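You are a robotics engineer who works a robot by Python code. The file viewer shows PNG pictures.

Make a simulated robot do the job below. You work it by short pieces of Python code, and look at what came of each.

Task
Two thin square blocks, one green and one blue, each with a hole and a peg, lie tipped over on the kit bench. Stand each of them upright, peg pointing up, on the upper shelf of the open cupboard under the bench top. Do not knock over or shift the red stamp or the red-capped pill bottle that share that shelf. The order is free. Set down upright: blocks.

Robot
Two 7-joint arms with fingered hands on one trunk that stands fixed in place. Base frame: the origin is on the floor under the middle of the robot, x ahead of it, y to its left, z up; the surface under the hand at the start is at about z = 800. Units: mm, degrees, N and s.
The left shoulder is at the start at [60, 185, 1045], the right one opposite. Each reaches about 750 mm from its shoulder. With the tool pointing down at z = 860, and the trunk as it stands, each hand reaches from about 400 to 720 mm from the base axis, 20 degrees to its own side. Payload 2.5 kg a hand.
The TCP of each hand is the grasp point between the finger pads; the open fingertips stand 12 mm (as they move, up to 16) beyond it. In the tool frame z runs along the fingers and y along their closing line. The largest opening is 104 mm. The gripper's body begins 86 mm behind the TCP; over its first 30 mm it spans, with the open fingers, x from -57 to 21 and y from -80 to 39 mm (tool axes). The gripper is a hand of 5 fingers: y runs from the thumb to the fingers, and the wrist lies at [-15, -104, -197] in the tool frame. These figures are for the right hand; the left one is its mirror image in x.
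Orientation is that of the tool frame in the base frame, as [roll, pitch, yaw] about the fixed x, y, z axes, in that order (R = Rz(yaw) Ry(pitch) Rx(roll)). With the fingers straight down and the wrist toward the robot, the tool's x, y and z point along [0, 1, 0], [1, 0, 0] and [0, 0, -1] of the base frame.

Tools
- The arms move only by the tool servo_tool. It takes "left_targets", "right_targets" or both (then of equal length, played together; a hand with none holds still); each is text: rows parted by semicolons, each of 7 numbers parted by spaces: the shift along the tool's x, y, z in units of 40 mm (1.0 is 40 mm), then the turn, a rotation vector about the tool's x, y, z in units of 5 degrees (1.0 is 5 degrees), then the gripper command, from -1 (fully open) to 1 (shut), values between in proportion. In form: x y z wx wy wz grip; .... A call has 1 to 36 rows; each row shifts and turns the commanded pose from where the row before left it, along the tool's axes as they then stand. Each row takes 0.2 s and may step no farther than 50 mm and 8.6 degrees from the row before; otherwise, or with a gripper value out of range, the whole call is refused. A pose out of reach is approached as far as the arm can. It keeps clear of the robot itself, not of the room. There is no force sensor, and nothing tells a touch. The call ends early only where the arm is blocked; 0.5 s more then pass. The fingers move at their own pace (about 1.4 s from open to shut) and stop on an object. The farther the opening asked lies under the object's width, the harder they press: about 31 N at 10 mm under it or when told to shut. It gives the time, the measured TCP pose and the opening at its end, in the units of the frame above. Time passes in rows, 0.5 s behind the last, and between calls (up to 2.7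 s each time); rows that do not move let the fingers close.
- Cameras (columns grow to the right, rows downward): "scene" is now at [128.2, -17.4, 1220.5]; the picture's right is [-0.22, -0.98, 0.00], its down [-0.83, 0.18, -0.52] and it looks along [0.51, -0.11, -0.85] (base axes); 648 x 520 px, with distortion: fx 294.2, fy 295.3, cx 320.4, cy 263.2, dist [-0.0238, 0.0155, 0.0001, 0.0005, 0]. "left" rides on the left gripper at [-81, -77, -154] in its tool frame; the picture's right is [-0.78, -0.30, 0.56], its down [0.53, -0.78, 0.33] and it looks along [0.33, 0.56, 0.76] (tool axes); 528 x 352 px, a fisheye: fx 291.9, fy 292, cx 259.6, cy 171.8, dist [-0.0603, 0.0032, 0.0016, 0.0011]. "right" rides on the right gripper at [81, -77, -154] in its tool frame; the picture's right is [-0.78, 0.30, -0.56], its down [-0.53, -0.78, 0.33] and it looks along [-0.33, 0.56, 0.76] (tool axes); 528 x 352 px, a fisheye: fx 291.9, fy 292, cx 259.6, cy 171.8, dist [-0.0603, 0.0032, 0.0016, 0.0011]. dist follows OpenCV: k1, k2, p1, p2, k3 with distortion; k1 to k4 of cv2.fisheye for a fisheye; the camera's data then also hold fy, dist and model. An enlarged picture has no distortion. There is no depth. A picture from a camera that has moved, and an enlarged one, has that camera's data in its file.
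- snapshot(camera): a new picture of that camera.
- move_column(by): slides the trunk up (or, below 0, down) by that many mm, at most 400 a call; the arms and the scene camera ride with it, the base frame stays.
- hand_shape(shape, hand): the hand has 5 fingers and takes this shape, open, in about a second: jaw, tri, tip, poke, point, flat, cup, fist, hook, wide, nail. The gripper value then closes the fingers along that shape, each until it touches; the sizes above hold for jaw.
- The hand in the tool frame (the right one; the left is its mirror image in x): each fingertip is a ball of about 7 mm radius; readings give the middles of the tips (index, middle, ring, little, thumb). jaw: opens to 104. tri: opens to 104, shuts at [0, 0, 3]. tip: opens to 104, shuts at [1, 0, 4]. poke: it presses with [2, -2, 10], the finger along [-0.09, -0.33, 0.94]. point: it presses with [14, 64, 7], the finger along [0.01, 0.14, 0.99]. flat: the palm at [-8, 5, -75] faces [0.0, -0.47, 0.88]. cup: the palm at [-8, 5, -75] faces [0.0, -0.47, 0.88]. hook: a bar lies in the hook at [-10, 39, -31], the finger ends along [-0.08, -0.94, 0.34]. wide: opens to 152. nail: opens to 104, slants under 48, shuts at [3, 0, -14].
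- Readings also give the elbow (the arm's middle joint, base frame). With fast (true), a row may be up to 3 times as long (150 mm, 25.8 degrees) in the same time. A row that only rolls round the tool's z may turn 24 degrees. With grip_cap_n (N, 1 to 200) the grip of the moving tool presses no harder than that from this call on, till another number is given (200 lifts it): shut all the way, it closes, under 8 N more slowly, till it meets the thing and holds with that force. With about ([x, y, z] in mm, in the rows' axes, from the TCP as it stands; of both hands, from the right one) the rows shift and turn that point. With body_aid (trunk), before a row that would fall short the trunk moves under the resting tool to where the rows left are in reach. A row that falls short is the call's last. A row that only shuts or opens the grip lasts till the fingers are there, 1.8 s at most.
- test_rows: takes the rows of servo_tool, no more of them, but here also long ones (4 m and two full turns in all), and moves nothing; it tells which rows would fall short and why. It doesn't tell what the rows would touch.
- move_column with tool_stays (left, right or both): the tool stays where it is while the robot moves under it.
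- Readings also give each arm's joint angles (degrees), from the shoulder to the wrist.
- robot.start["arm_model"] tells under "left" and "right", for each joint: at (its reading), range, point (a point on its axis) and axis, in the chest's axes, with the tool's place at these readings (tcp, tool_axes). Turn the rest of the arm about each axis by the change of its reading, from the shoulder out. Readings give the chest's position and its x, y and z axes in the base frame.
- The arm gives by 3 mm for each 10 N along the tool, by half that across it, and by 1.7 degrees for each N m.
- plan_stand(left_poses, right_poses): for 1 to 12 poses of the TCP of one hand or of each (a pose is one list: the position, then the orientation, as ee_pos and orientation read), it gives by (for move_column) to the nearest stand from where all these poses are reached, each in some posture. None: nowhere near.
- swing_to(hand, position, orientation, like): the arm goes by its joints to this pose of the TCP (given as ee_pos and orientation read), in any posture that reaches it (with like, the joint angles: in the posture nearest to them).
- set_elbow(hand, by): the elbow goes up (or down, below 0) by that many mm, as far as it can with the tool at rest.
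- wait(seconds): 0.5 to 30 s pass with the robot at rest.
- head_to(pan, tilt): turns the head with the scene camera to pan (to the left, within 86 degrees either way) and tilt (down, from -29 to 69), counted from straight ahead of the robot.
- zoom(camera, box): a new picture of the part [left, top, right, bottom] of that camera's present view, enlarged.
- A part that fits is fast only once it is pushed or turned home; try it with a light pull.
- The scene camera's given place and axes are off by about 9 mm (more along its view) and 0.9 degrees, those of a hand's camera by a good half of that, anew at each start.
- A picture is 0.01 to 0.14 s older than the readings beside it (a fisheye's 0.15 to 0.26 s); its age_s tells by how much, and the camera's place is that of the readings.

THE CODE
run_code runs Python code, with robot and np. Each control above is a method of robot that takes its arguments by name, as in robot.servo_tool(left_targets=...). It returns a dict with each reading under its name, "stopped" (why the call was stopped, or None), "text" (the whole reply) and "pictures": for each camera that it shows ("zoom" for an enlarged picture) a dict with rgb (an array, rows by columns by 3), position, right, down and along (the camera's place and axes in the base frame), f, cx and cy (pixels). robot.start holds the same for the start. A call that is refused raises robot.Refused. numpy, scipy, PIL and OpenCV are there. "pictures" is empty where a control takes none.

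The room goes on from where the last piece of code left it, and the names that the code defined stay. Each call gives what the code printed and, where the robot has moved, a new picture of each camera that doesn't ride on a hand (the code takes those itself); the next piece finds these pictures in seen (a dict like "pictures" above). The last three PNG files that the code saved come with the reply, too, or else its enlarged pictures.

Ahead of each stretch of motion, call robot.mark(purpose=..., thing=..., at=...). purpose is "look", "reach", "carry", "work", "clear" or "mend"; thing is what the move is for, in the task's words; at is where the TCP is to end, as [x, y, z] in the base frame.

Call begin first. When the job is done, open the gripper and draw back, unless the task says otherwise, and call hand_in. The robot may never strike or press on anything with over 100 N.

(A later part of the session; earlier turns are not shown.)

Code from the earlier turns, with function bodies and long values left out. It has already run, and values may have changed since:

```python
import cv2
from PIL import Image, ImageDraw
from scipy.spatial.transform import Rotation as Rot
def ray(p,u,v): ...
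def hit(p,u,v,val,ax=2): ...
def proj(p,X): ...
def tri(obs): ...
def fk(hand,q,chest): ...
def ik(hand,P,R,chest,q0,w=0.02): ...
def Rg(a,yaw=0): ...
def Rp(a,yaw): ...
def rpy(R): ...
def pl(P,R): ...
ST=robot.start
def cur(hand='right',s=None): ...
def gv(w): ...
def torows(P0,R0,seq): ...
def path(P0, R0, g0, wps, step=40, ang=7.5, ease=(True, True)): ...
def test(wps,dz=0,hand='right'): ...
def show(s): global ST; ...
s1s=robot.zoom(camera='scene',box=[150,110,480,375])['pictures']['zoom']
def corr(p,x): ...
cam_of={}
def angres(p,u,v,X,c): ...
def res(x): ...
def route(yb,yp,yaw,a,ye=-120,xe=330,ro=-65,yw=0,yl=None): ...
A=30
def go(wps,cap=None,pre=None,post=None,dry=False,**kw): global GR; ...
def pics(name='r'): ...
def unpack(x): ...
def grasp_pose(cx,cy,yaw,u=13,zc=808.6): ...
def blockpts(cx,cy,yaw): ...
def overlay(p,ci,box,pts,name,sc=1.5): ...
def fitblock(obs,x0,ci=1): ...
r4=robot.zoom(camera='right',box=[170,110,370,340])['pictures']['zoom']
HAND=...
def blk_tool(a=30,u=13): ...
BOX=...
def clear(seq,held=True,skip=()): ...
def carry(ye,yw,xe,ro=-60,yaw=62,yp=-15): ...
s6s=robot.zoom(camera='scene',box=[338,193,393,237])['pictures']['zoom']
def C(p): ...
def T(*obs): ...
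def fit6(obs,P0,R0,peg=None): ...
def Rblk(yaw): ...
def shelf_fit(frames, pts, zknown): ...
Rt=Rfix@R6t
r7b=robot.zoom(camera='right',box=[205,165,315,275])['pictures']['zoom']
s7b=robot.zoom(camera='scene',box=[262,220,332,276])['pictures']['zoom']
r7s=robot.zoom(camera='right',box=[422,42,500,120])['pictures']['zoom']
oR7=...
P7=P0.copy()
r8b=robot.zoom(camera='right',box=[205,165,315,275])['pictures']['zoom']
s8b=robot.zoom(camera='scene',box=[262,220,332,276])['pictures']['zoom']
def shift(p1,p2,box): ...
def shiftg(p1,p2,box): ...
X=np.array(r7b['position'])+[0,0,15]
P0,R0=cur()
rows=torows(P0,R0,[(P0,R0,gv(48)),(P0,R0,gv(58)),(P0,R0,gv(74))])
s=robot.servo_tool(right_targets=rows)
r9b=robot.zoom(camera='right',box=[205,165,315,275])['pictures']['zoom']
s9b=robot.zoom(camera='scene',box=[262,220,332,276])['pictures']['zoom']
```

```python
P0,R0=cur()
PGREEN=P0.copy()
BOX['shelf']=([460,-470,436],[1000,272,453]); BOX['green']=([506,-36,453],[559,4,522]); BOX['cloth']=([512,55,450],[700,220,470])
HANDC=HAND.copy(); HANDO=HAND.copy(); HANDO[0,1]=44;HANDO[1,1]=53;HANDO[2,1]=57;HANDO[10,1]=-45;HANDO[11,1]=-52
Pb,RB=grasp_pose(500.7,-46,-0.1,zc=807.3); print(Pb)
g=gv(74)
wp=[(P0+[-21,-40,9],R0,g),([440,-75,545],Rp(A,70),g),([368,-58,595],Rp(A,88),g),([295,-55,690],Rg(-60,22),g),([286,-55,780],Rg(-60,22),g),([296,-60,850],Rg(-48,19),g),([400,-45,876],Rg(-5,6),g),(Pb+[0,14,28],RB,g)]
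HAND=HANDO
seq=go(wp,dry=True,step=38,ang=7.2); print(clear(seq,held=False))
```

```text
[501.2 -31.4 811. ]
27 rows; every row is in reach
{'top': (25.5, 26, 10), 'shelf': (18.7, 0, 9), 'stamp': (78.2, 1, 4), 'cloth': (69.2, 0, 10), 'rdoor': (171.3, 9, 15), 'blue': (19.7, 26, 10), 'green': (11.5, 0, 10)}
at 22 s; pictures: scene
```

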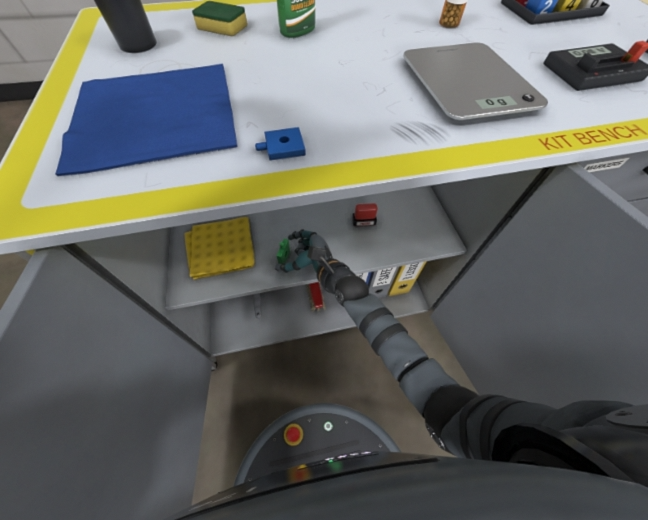

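```python
seq=go(wp[:1],step=25,ease=(True,False))
robot.mark(purpose='reach',thing='blue block',at=list(map(float,Pb)))
seq=go(wp[1:],step=38,ang=7.2,ease=(False,True))
r10=robot.zoom(camera='right',box=[150,110,370,340])['pictures']['zoom']
s10=robot.zoom(camera='scene',box=[240,100,330,172])['pictures']['zoom']
cam_of[id(r10)]=1;cam_of[id(s10)]=0
```

```text
3 rows; every row is in reach
{'stopped': None, 'time': 23.4, 'right_ee_pos': [509.5, -58.6, 499.8], 'right_orientation': [180.0, -59.2, 61.8], 'right_width': 72.6, 'right_fingertips': [[0.5, 43.8, 3.3], [-8.8, -3.8, -46.8], [-26.1, -8.1, -54.8], [-35.6, -7.7, -62.4], [0.1, -45.2, 3.3]], 'right_joint angles': [2.8, 11.8, -19.1, 81.5, -154.7, 14.8, -123.8], 'right_elbow': [93.0, -233.8, 649.1], 'chest position': [2.2, 0.2, 915.9]}
target [509.5 -59.8 499.7] [179.8 -59.2  62. ]
25 rows; every row is in reach
{'stopped': None, 'time': 28.8, 'right_ee_pos': [500.2, -17.6, 840.0], 'right_orientation': [-180.0, 30.3, 89.9], 'right_width': 72.6, 'right_fingertips': [[0.5, 43.8, 3.3], [-8.8, -3.8, -46.8], [-26.1, -8.1, -54.8], [-35.6, -7.7, -62.4], [0.1, -45.2, 3.3]], 'right_joint angles': [112.7, 2.0, -96.9, 79.1, -111.3, 102.8, -119.5], 'right_elbow': [313.2, -177.6, 1018.3], 'chest position': [3.8, -0.3, 914.4]}
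target [501.2 -17.4 839. ] [-180.    30.    89.9]
at 29 s; pictures: scene, 183_zoom.png, 184_zoom.png
```

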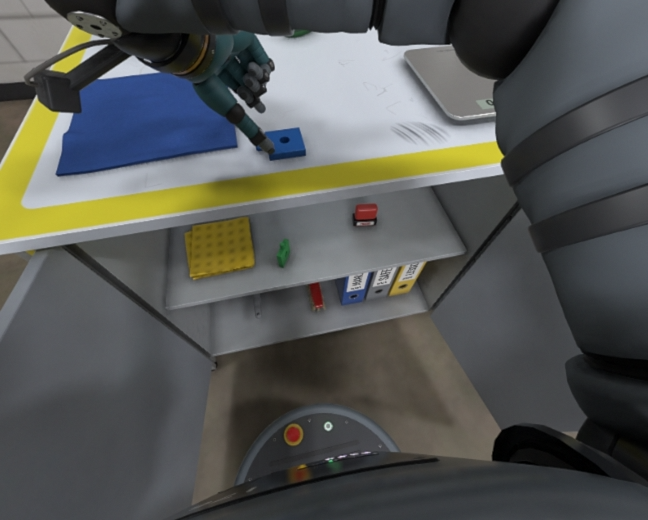

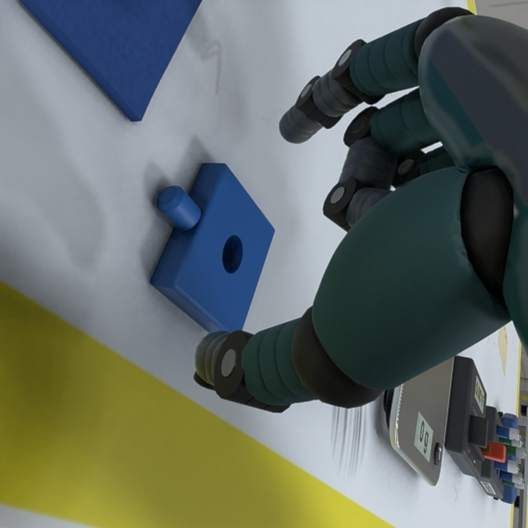

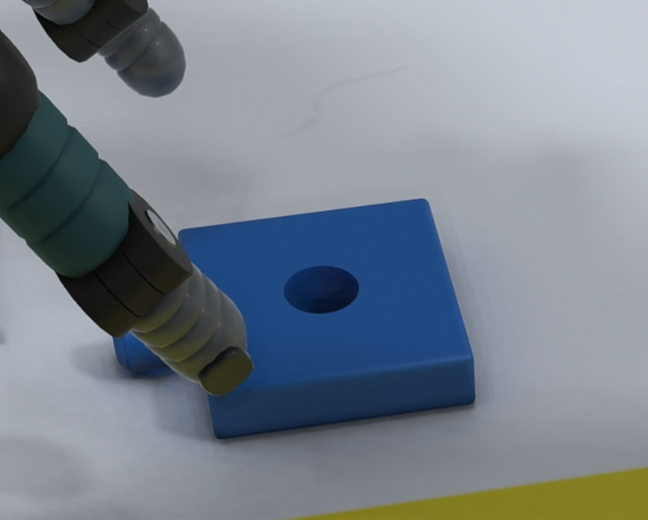

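```python
cam_of[id(r4)]=1
o4=[(2,1,1,1,r4,252,143),(2,1,1,0,r4,222,143),(2,-1,1,0,r4,171,277),(2,-1,1,1,r4,201,284),(2,1,-1,1,r4,297,222),(2,0,0,1,r4,257,245)]
f4=fitblock(o4,[435,-250,800,-5]); print(f4, 'rel TCP', f4[0][:3]-np.array([436.6,-237.8,812.4]))
o10=[(0,1,1,1,r10,226,163),(0,1,1,0,r10,203,163),(0,-1,1,0,r10,150,281),(0,-1,1,1,r10,172,288),(0,1,-1,1,r10,275,230),(0,0,0,1,r10,232,254)]
f10=fitblock(o10,[500,-45,800,0]); print(f10)
os10=[(0,1,1,1,s10,179,230),(0,1,-1,1,s10,427,198),(0,-1,-1,1,s10,473,356),(0,0,0,1,s10,321,289),(0,-1,1,0,s10,216,439),(0,-1,-1,0,s10,475,403)]
print(fitblock(o10+os10,[500,-45,800,0]))
```

```text
(array([ 434.5, -250.9,  801.7,   -6. ]), np.float64(1.8650894843843844)) rel TCP [ -2.1 -13.1 -10.7]
(array([501.2, -45.3, 800.9,  -0.3]), np.float64(1.920656289799524))
(array([501.7, -46.5, 800.1,  -0.3]), np.float64(2.2484990687300126))
at 29 s; pictures: none, as the robot has not moved
```

```python
Pb,RB=grasp_pose(501.3,-45.8,-0.3,zc=807.2); print(Pb)
seq=go([(Pb+[0,5,12],RB,g),(Pb,RB,gv(70))],step=18,cap=18,post=[(Pb,RB,gv(66)),(Pb,RB,1)])
r11=robot.zoom(camera='right',box=[170,110,370,340])['pictures']['zoom']
s11=robot.zoom(camera='scene',box=[240,100,330,172])['pictures']['zoom']
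cam_of[id(r11)]=1;cam_of[id(s11)]=0
```

```text
[501.9 -31.2 810.9]
6 rows; every row is in reach
{'stopped': None, 'time': 30.9, 'right_ee_pos': [503.4, -31.1, 811.0], 'right_orientation': [179.8, 29.7, 89.9], 'right_width': 45.2, 'right_fingertips': [[-0.3, 29.4, 3.3], [-7.9, -2.9, -55.2], [-25.2, -7.3, -61.6], [-35.3, -7.9, -66.8], [-0.9, -30.9, 3.5]], 'right_joint angles': [110.0, 5.1, -99.0, 83.7, -113.4, 100.7, -116.3], 'right_elbow': [315.7, -192.3, 1005.4], 'chest position': [3.6, -0.3, 914.4]}
target [501.9 -31.2 810.9] [180.   30.   89.7]
at 31 s; pictures: scene, 188_zoom.png, 189_zoom.png
```

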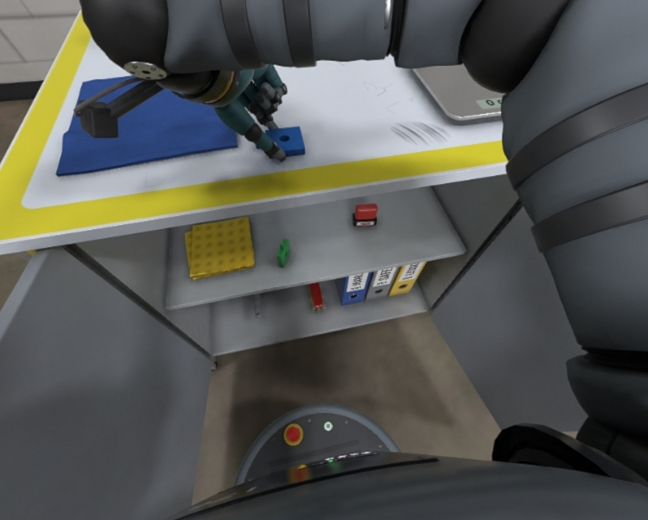

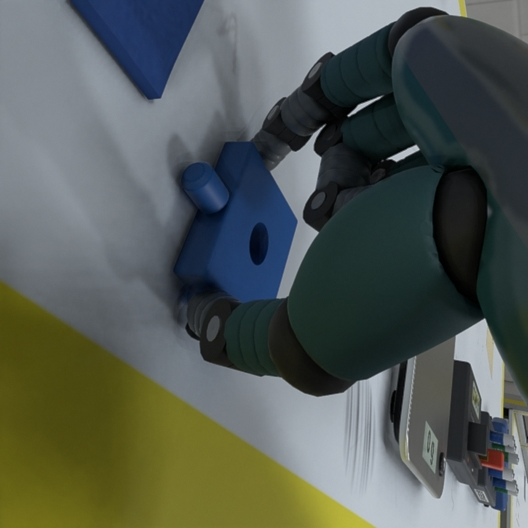

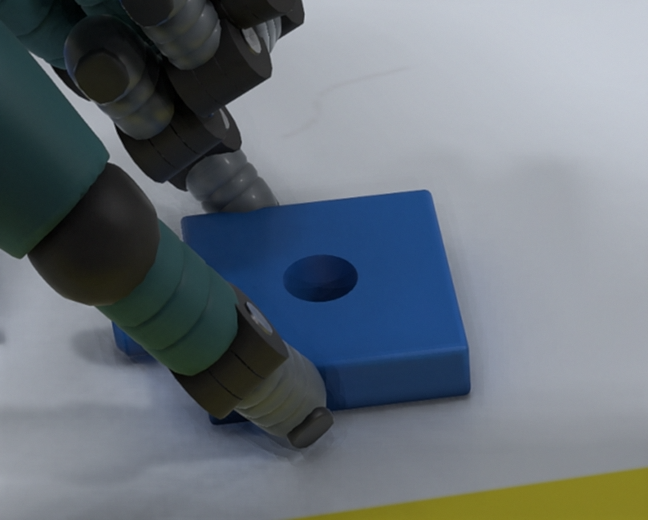

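```python
robot.mark(purpose='carry',thing='blue block',at=[525,-105,493])
P0,R0=cur()
seq=go([(P0+[-2,1,38],R0,1)],step=20,ease=(True,False))
r12=robot.zoom(camera='right',box=[205,165,315,275])['pictures']['zoom']; cam_of[id(r12)]=1
HAND=HANDC
BOX['stamp']=([580,-275,450],[630,-203,515])
wp=[([400,-45,876],Rg(-8,7),1),([299,-58,850],Rg(-48,19),1),([290,-55,780],Rg(-60,22),1),([299,-55,690],Rg(-60,22),1),([372,-70,592],Rp(A,86),1),([465,-102,545],Rp(A,66),1),([515,-106,520],Rt,1),([525,-105,505],Rt,1)]
seq=go(wp,dry=True,step=36,ang=7); print(clear(seq,skip=('blue',)))
```

```text
3 rows; every row is in reach
{'stopped': None, 'time': 32.0, 'right_ee_pos': [500.2, -29.6, 847.6], 'right_orientation': [179.9, 29.7, 89.8], 'right_width': 44.8, 'right_fingertips': [[-0.3, 29.4, 3.3], [-8.1, -3.4, -58.4], [-24.7, -4.3, -65.3], [-37.3, -6.1, -70.0], [0.1, -31.4, 2.5]], 'right_joint angles': [113.9, 4.7, -96.5, 81.2, -110.5, 102.8, -120.1], 'right_elbow': [306.0, -183.2, 1022.9], 'chest position': [3.8, -0.4, 914.4]}
target [501.4 -30.1 849. ] [179.8  29.7  89.9]
27 rows; every row is in reach
{'top': (27.4, 15, 4), 'shelf': (5.2, 26, 18), 'stamp': (42.0, 26, 2), 'cloth': (136.2, 26, 10), 'rdoor': (171.0, 16, 15), 'green': (41.5, 26, 10)}
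at 32 s; pictures: scene, 193_zoom.png
```

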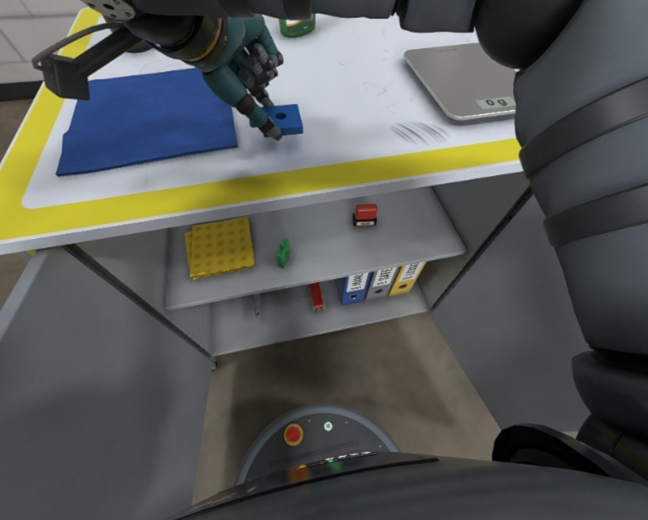

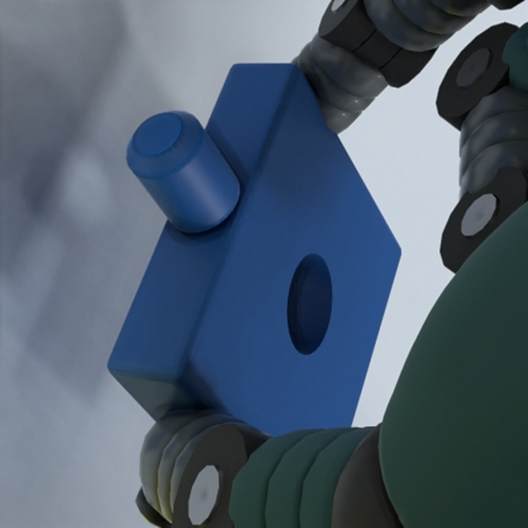

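```python
seq=go(wp,step=36,ang=7)
r13b=robot.zoom(camera='right',box=[205,165,315,275])['pictures']['zoom']; cam_of[id(r13b)]=1
s13b=robot.zoom(camera='scene',box=[295,213,365,269])['pictures']['zoom']; cam_of[id(s13b)]=0
S13,R13=pics()
Image.fromarray(R13['rgb']).resize((1056,704)).save('r.png');Image.fromarray(r13b['rgb']).save('a.png');Image.fromarray(s13b['rgb']).save('b.png')
```

```text
27 rows; every row is in reach
{'stopped': None, 'time': 38.2, 'right_ee_pos': [525.7, -106.7, 505.2], 'right_orientation': [-179.5, -59.2, 61.5], 'right_width': 44.0, 'right_fingertips': [[-0.3, 29.4, 3.3], [-8.1, -3.4, -58.4], [-24.7, -4.3, -65.3], [-37.3, -6.1, -70.0], [-0.8, -31.5, 2.5]], 'right_joint angles': [7.6, 22.2, -24.1, 78.3, -141.5, 12.0, -125.2], 'right_elbow': [112.7, -280.5, 666.6], 'chest position': [2.8, -0.0, 917.1]}
target [ 525. -105.  505.] [-179.9  -59.1   61.7]
at 38 s; pictures: scene, r.png, a.png, b.png
```

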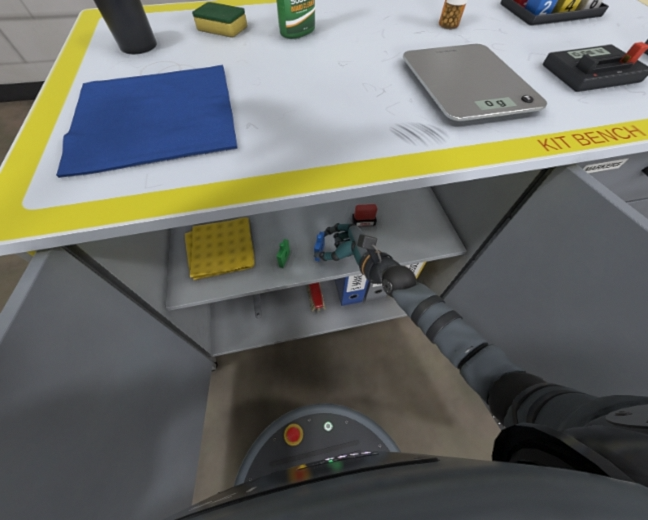

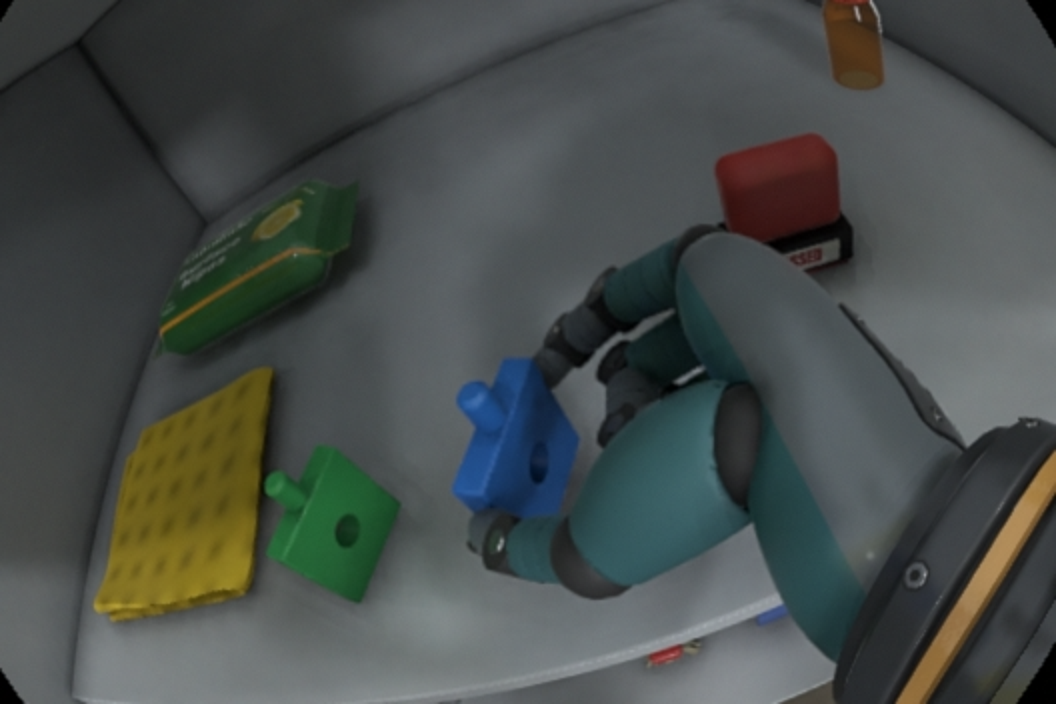

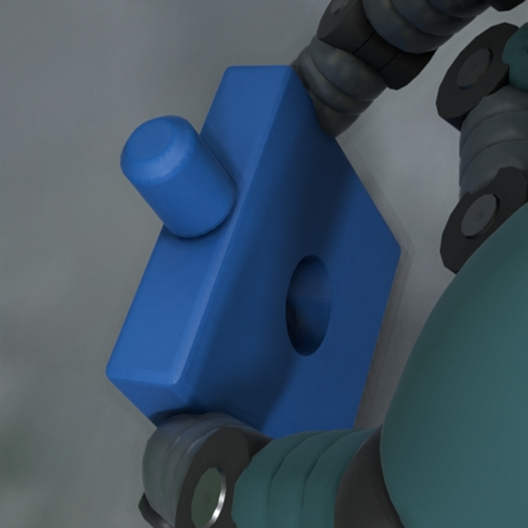

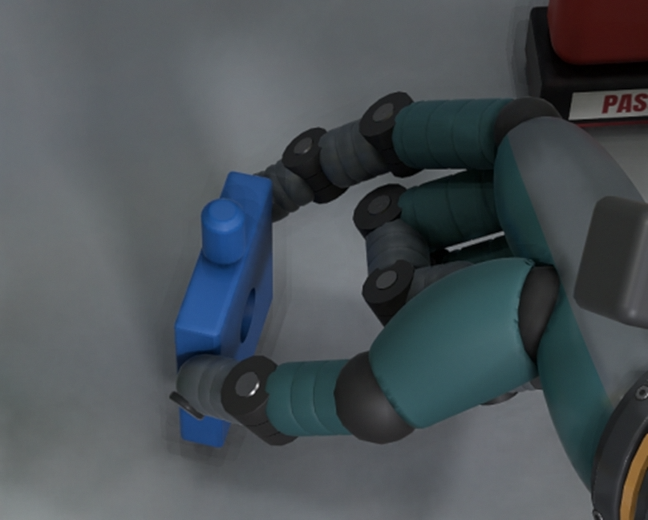

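```python
oR13=[((1,-1,1),r13b,227,66),((1,1,1),r13b,293,66),((-1,-1,1),r13b,105,373),((-1,1,1),r13b,179,385),((1,1,-1),r13b,402,248),((0,1,0),r13b,309,305),((0,0,'peg'),r13b,153,144)]
oS13=[((1,-1,1),s13b,229,171),((1,1,1),s13b,272,179),((-1,-1,1),s13b,174,329),((-1,1,1),s13b,220,338),((1,1,-1),s13b,273,297),((-1,-1,-1),s13b,181,439),((-1,1,-1),s13b,223,448),((0,0,'peg'),s13b,223,216)]
for o in (oR13,oS13,oR13+oS13):
    pb,Rb,ex,rms=fit6(o,cur()[0]-[0,0,13],Rblk(62)); print(pb,pb-cur()[0],np.degrees(Rb[:,2]@Rblk(62)[:,[1,0]]),rms)
pb7=fit6(oR7,P7-[0,0,13],Rblk(62))[0]; print('green',pb7-P7)
```

```text
[ 528.2 -103.4  489.4] [  2.5   3.3 -15.8] [-0.7  1. ] 0.33559534938888386
[ 526.5 -102.7  495.5] [ 0.8  4.  -9.7] [-1.1  0.4] 0.5527490049057479
[ 528.4 -103.4  489.2] [  2.7   3.3 -16. ] [-1.   0.7] 0.615694727580395
green [  3.5   3.9 -13.2]
at 38 s; pictures: none, as the robot has not moved
```

```python
P0,R0=cur()
rv=np.cross(Rb[:,2],[0,0,1])*0.8
rows=torows(P0,R0,[(P0+[0,0,-d],Rot.from_rotvec(rv*f).as_matrix()@R0,1) for d,f in ((4,.6),(8,1),(11,1),(13.2,1))])
s=robot.servo_tool(right_targets=rows); show(s)
r14b=robot.zoom(camera='right',box=[205,165,315,275])['pictures']['zoom']; cam_of[id(r14b)]=1
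s14b=robot.zoom(camera='scene',box=[295,213,365,269])['pictures']['zoom']; cam_of[id(s14b)]=0
print(shiftg(s13b,s14b,(170,165,275,345)))
X=np.array([528,-103,510.])
for d in (10,13.2): print(d,proj(C(s14b),X-[0,0,d])-proj(C(s13b),X))
```

```text
{'stopped': None, 'time': 39.3, 'right_ee_pos': [526.6, -107.3, 493.2], 'right_orientation': [178.8, -60.1, 63.0], 'right_width': 44.1, 'right_fingertips': [[1.0, 29.3, 3.5], [-8.1, -3.4, -58.4], [-24.7, -4.3, -65.3], [-37.3, -6.1, -70.0], [-0.3, -30.9, 3.3]], 'right_joint angles': [9.3, 23.4, -28.4, 73.9, -138.6, 6.1, -125.5], 'right_elbow': [120.0, -285.3, 671.3], 'chest position': [2.8, -0.6, 916.0]}
(array([-1.2, 24.4]), np.float32(0.9249418))
10 [[-0.1 22.6]]
13.2 [[-0.1 29.7]]
at 39 s; pictures: scene, 204_zoom.png, 205_zoom.png
```

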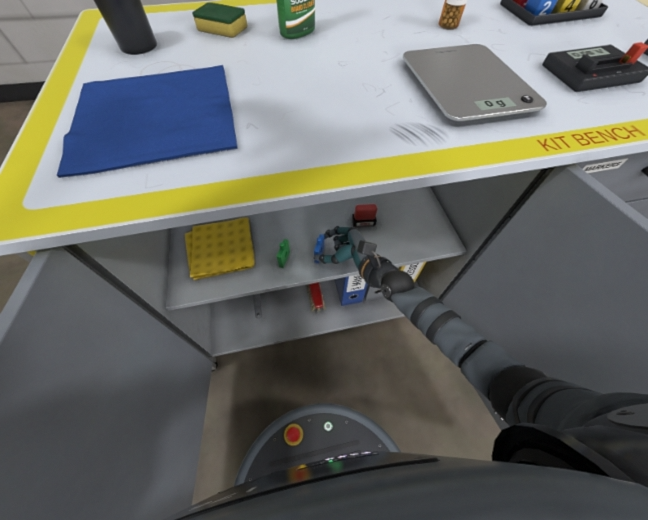

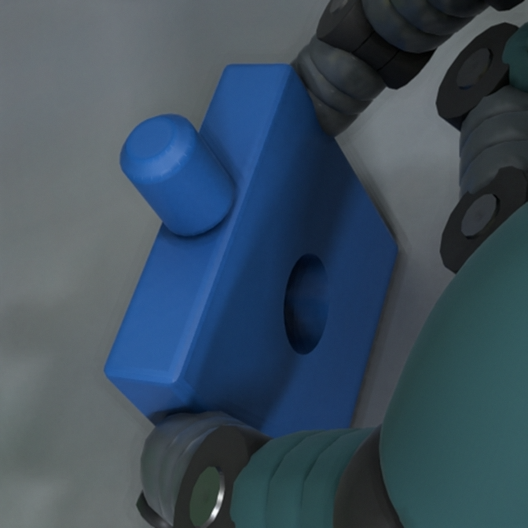

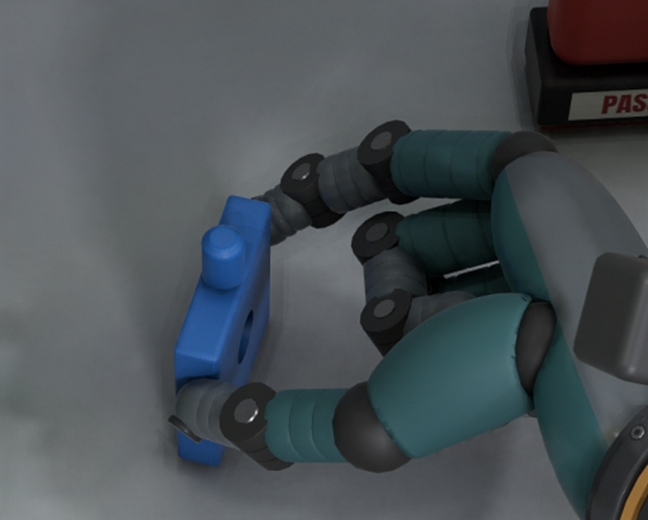

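```python
robot.mark(purpose='clear',thing='blue block',at=[400,-150,560])
P0,R0=cur()
rows=torows(P0,R0,[(P0,R0,gv(48)),(P0,R0,gv(58)),(P0,R0,gv(74))])
s=robot.servo_tool(right_targets=rows); GR=gv(74); show(s)
r15b=robot.zoom(camera='right',box=[205,165,315,275])['pictures']['zoom']
s15b=robot.zoom(camera='scene',box=[295,213,365,269])['pictures']['zoom']
P0,R0=cur(); HAND=HANDO
BOX['blue2']=([502,-121,453],[554,-85,522])
wp=[(P0+[-21,-40,9],R0,gv(74)),([440,-160,535],R0,gv(86)),([385,-160,560],Rp(A,66),-1)]
seq=go(wp,dry=True,step=30); print(clear(seq,held=False,skip=('blue',)))
```

```text
{'stopped': None, 'time': 41.0, 'right_ee_pos': [524.5, -105.3, 490.8], 'right_orientation': [179.5, -60.0, 62.3], 'right_width': 74.3, 'right_fingertips': [[0.2, 44.6, 4.1], [-8.2, -3.9, -46.7], [-24.6, -6.6, -56.0], [-36.0, -7.9, -62.1], [0.1, -44.9, 2.9]], 'right_joint angles': [9.3, 23.3, -28.5, 73.7, -138.6, 6.2, -125.5], 'right_elbow': [120.0, -285.3, 671.3], 'chest position': [3.3, 0.7, 917.3]}
9 rows; every row is in reach
{'top': (79.9, 4, 16), 'shelf': (17.0, 0, 9), 'stamp': (25.2, 1, 2), 'cloth': (144.5, 0, 10), 'rdoor': (149.6, 8, 15), 'green': (53.9, 0, 10), 'blue2': (8.7, 0, 0)}
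at 41 s; pictures: scene, 208_zoom.png, 209_zoom.png
```

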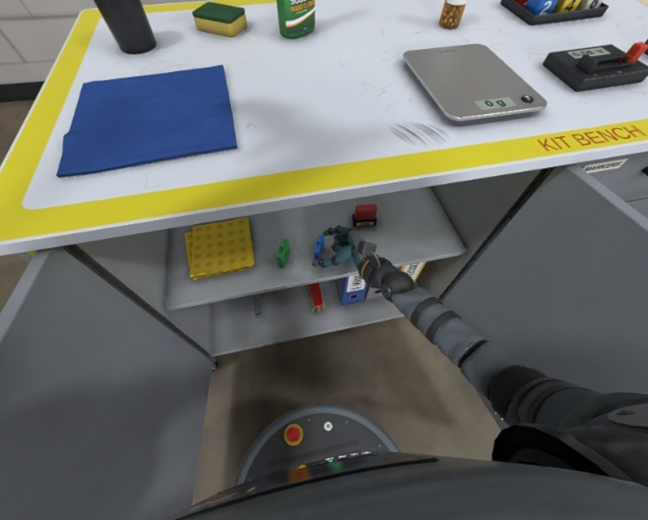

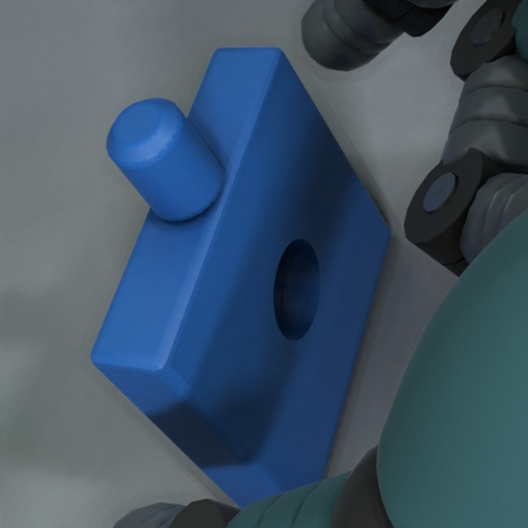

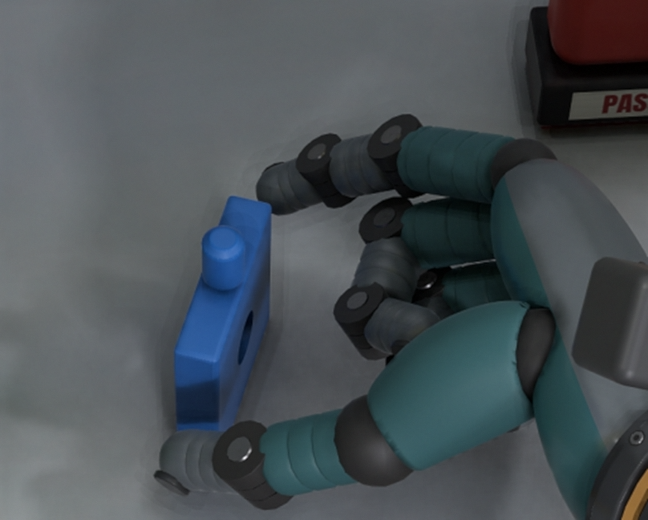

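```python
seq=go(wp,step=30)
S16,R16=pics()
s16=robot.zoom(camera='scene',box=[255,185,395,297])['pictures']['zoom']
s16s=robot.zoom(camera='scene',box=[338,193,393,237])['pictures']['zoom']
r16=robot.zoom(camera='right',box=[110,0,420,260])['pictures']['zoom']
for p in (s16,s16s): cam_of[id(p)]=0
for p in (r16,R16): cam_of[id(p)]=1
print('stamp shift px',shiftg(s6s,s16s,(160,110,480,410)))
Image.fromarray(R16['rgb']).resize((1056,704)).save('r.png');Image.fromarray(r16['rgb']).save('a.png');Image.fromarray(s16['rgb']).save('b.png')
```

```text
9 rows; every row is in reach
{'stopped': None, 'time': 43.3, 'right_ee_pos': [385.9, -159.4, 561.9], 'right_orientation': [-179.9, -60.0, 65.8], 'right_width': 97.6, 'right_fingertips': [[-0.1, 58.6, 1.5], [-8.2, -3.9, -46.7], [-25.0, -6.6, -55.4], [-36.0, -9.0, -62.2], [-0.4, -59.3, 1.4]], 'right_joint angles': [-26.6, 42.3, -9.9, 112.7, -137.4, 9.3, -120.3], 'right_elbow': [-12.8, -362.5, 727.2], 'chest position': [2.6, -0.1, 916.6]}
target [ 385. -160.  560.] [180. -60.  66.]
stamp shift px (array([-3.1,  5.4]), np.float32(0.9177909))
at 44 s; pictures: scene, r.png, a.png, b.png
```

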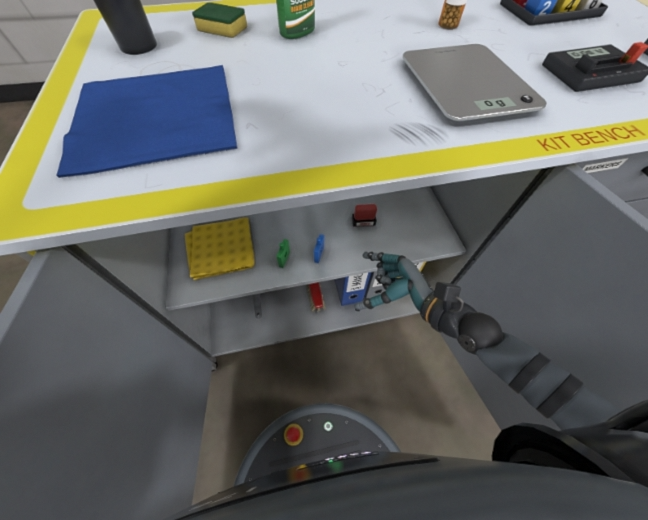

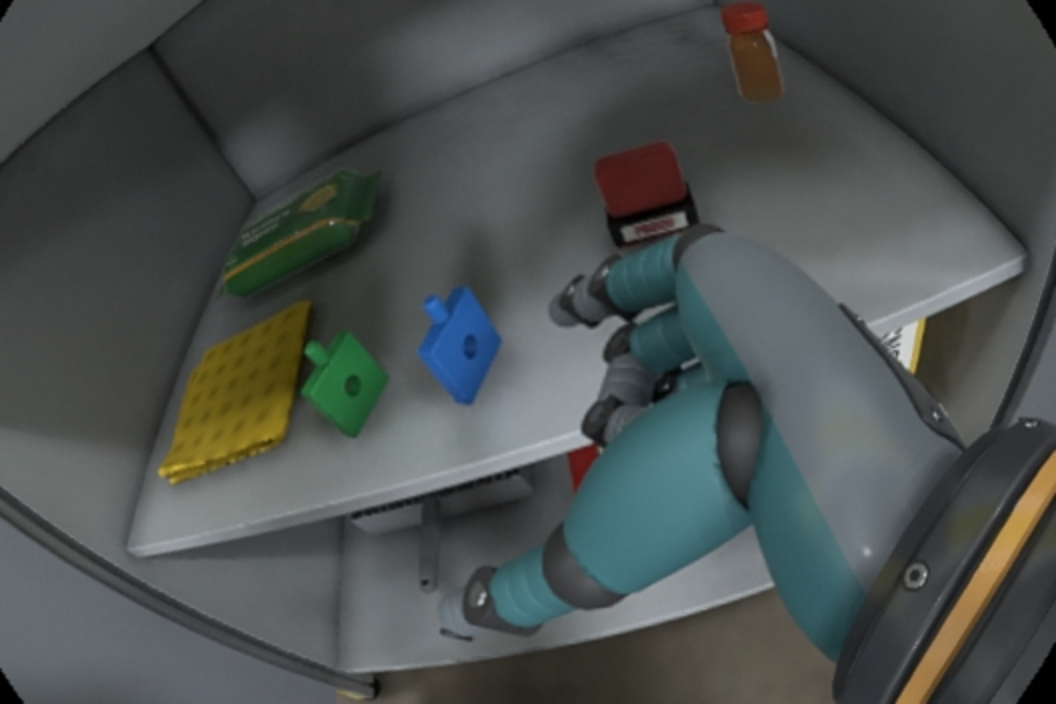

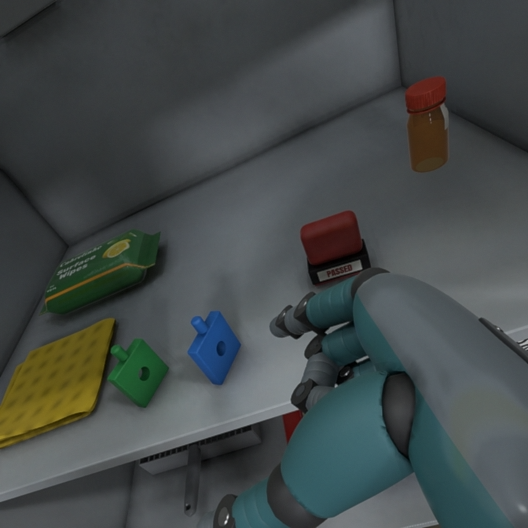

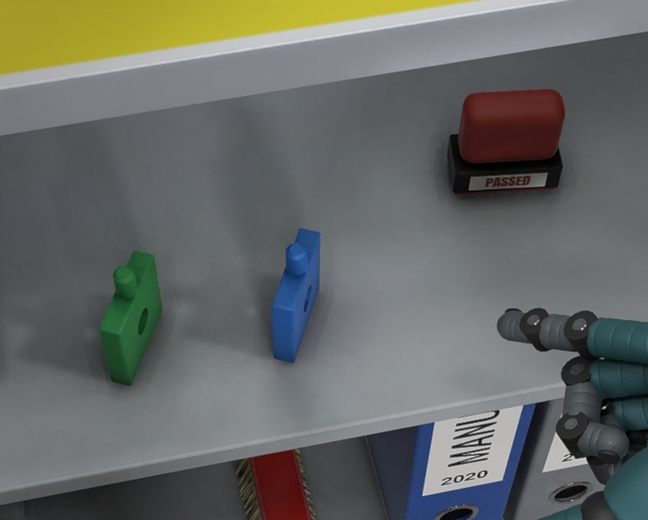

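```python
s16c=robot.zoom(camera='scene',box=[155,225,265,313])['pictures']['zoom']
s16w=robot.zoom(camera='scene',box=[150,110,480,375])['pictures']['zoom']
print('stamp',shiftg(s1s,s16w,(392,180,452,235)),'shelf right corner',shiftg(s1s,s16w,(585,235,640,290)),'cloth',shiftg(s1s,s16w,(65,215,215,335)),'shelf left corner',shiftg(s1s,s16w,(15,360,70,410)))
print('bottle foot',hit(C(r7s),311,76,455),hit(C(r16),429,164,455))
```

```text
stamp (array([-0.1,  0.5]), np.float32(0.7641673)) shelf right corner (array([-0.3,  0.3]), np.float32(0.98850644)) cloth (array([0.6, 0.2]), np.float32(0.9011012)) shelf left corner (array([0.8, 0.1]), np.float32(0.99282944))
bottle foot [ 739.3 -385.3  455. ] [ 740.3 -389.1  455. ]
at 46 s; pictures: 220_zoom.png, 221_zoom.png
```

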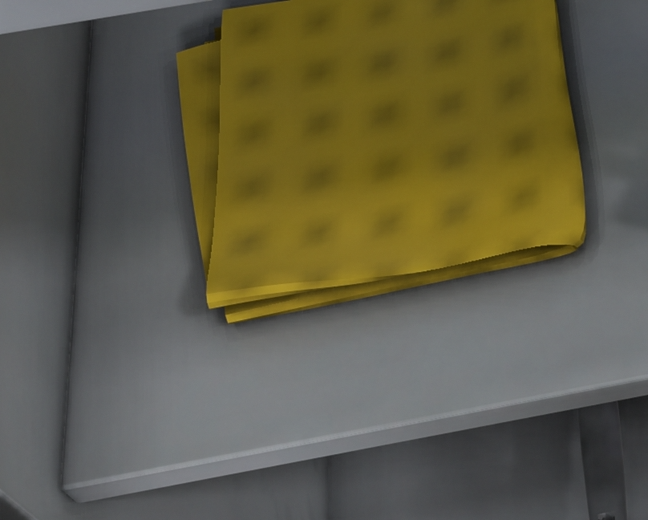

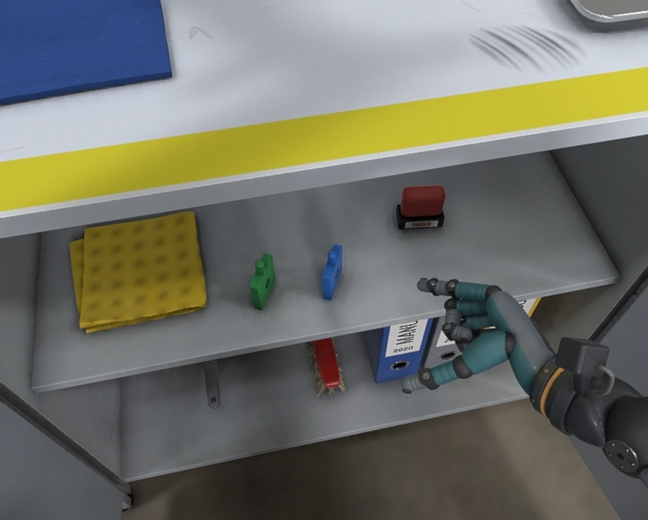

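Request:
hand_in()

```text
Handed in.
```

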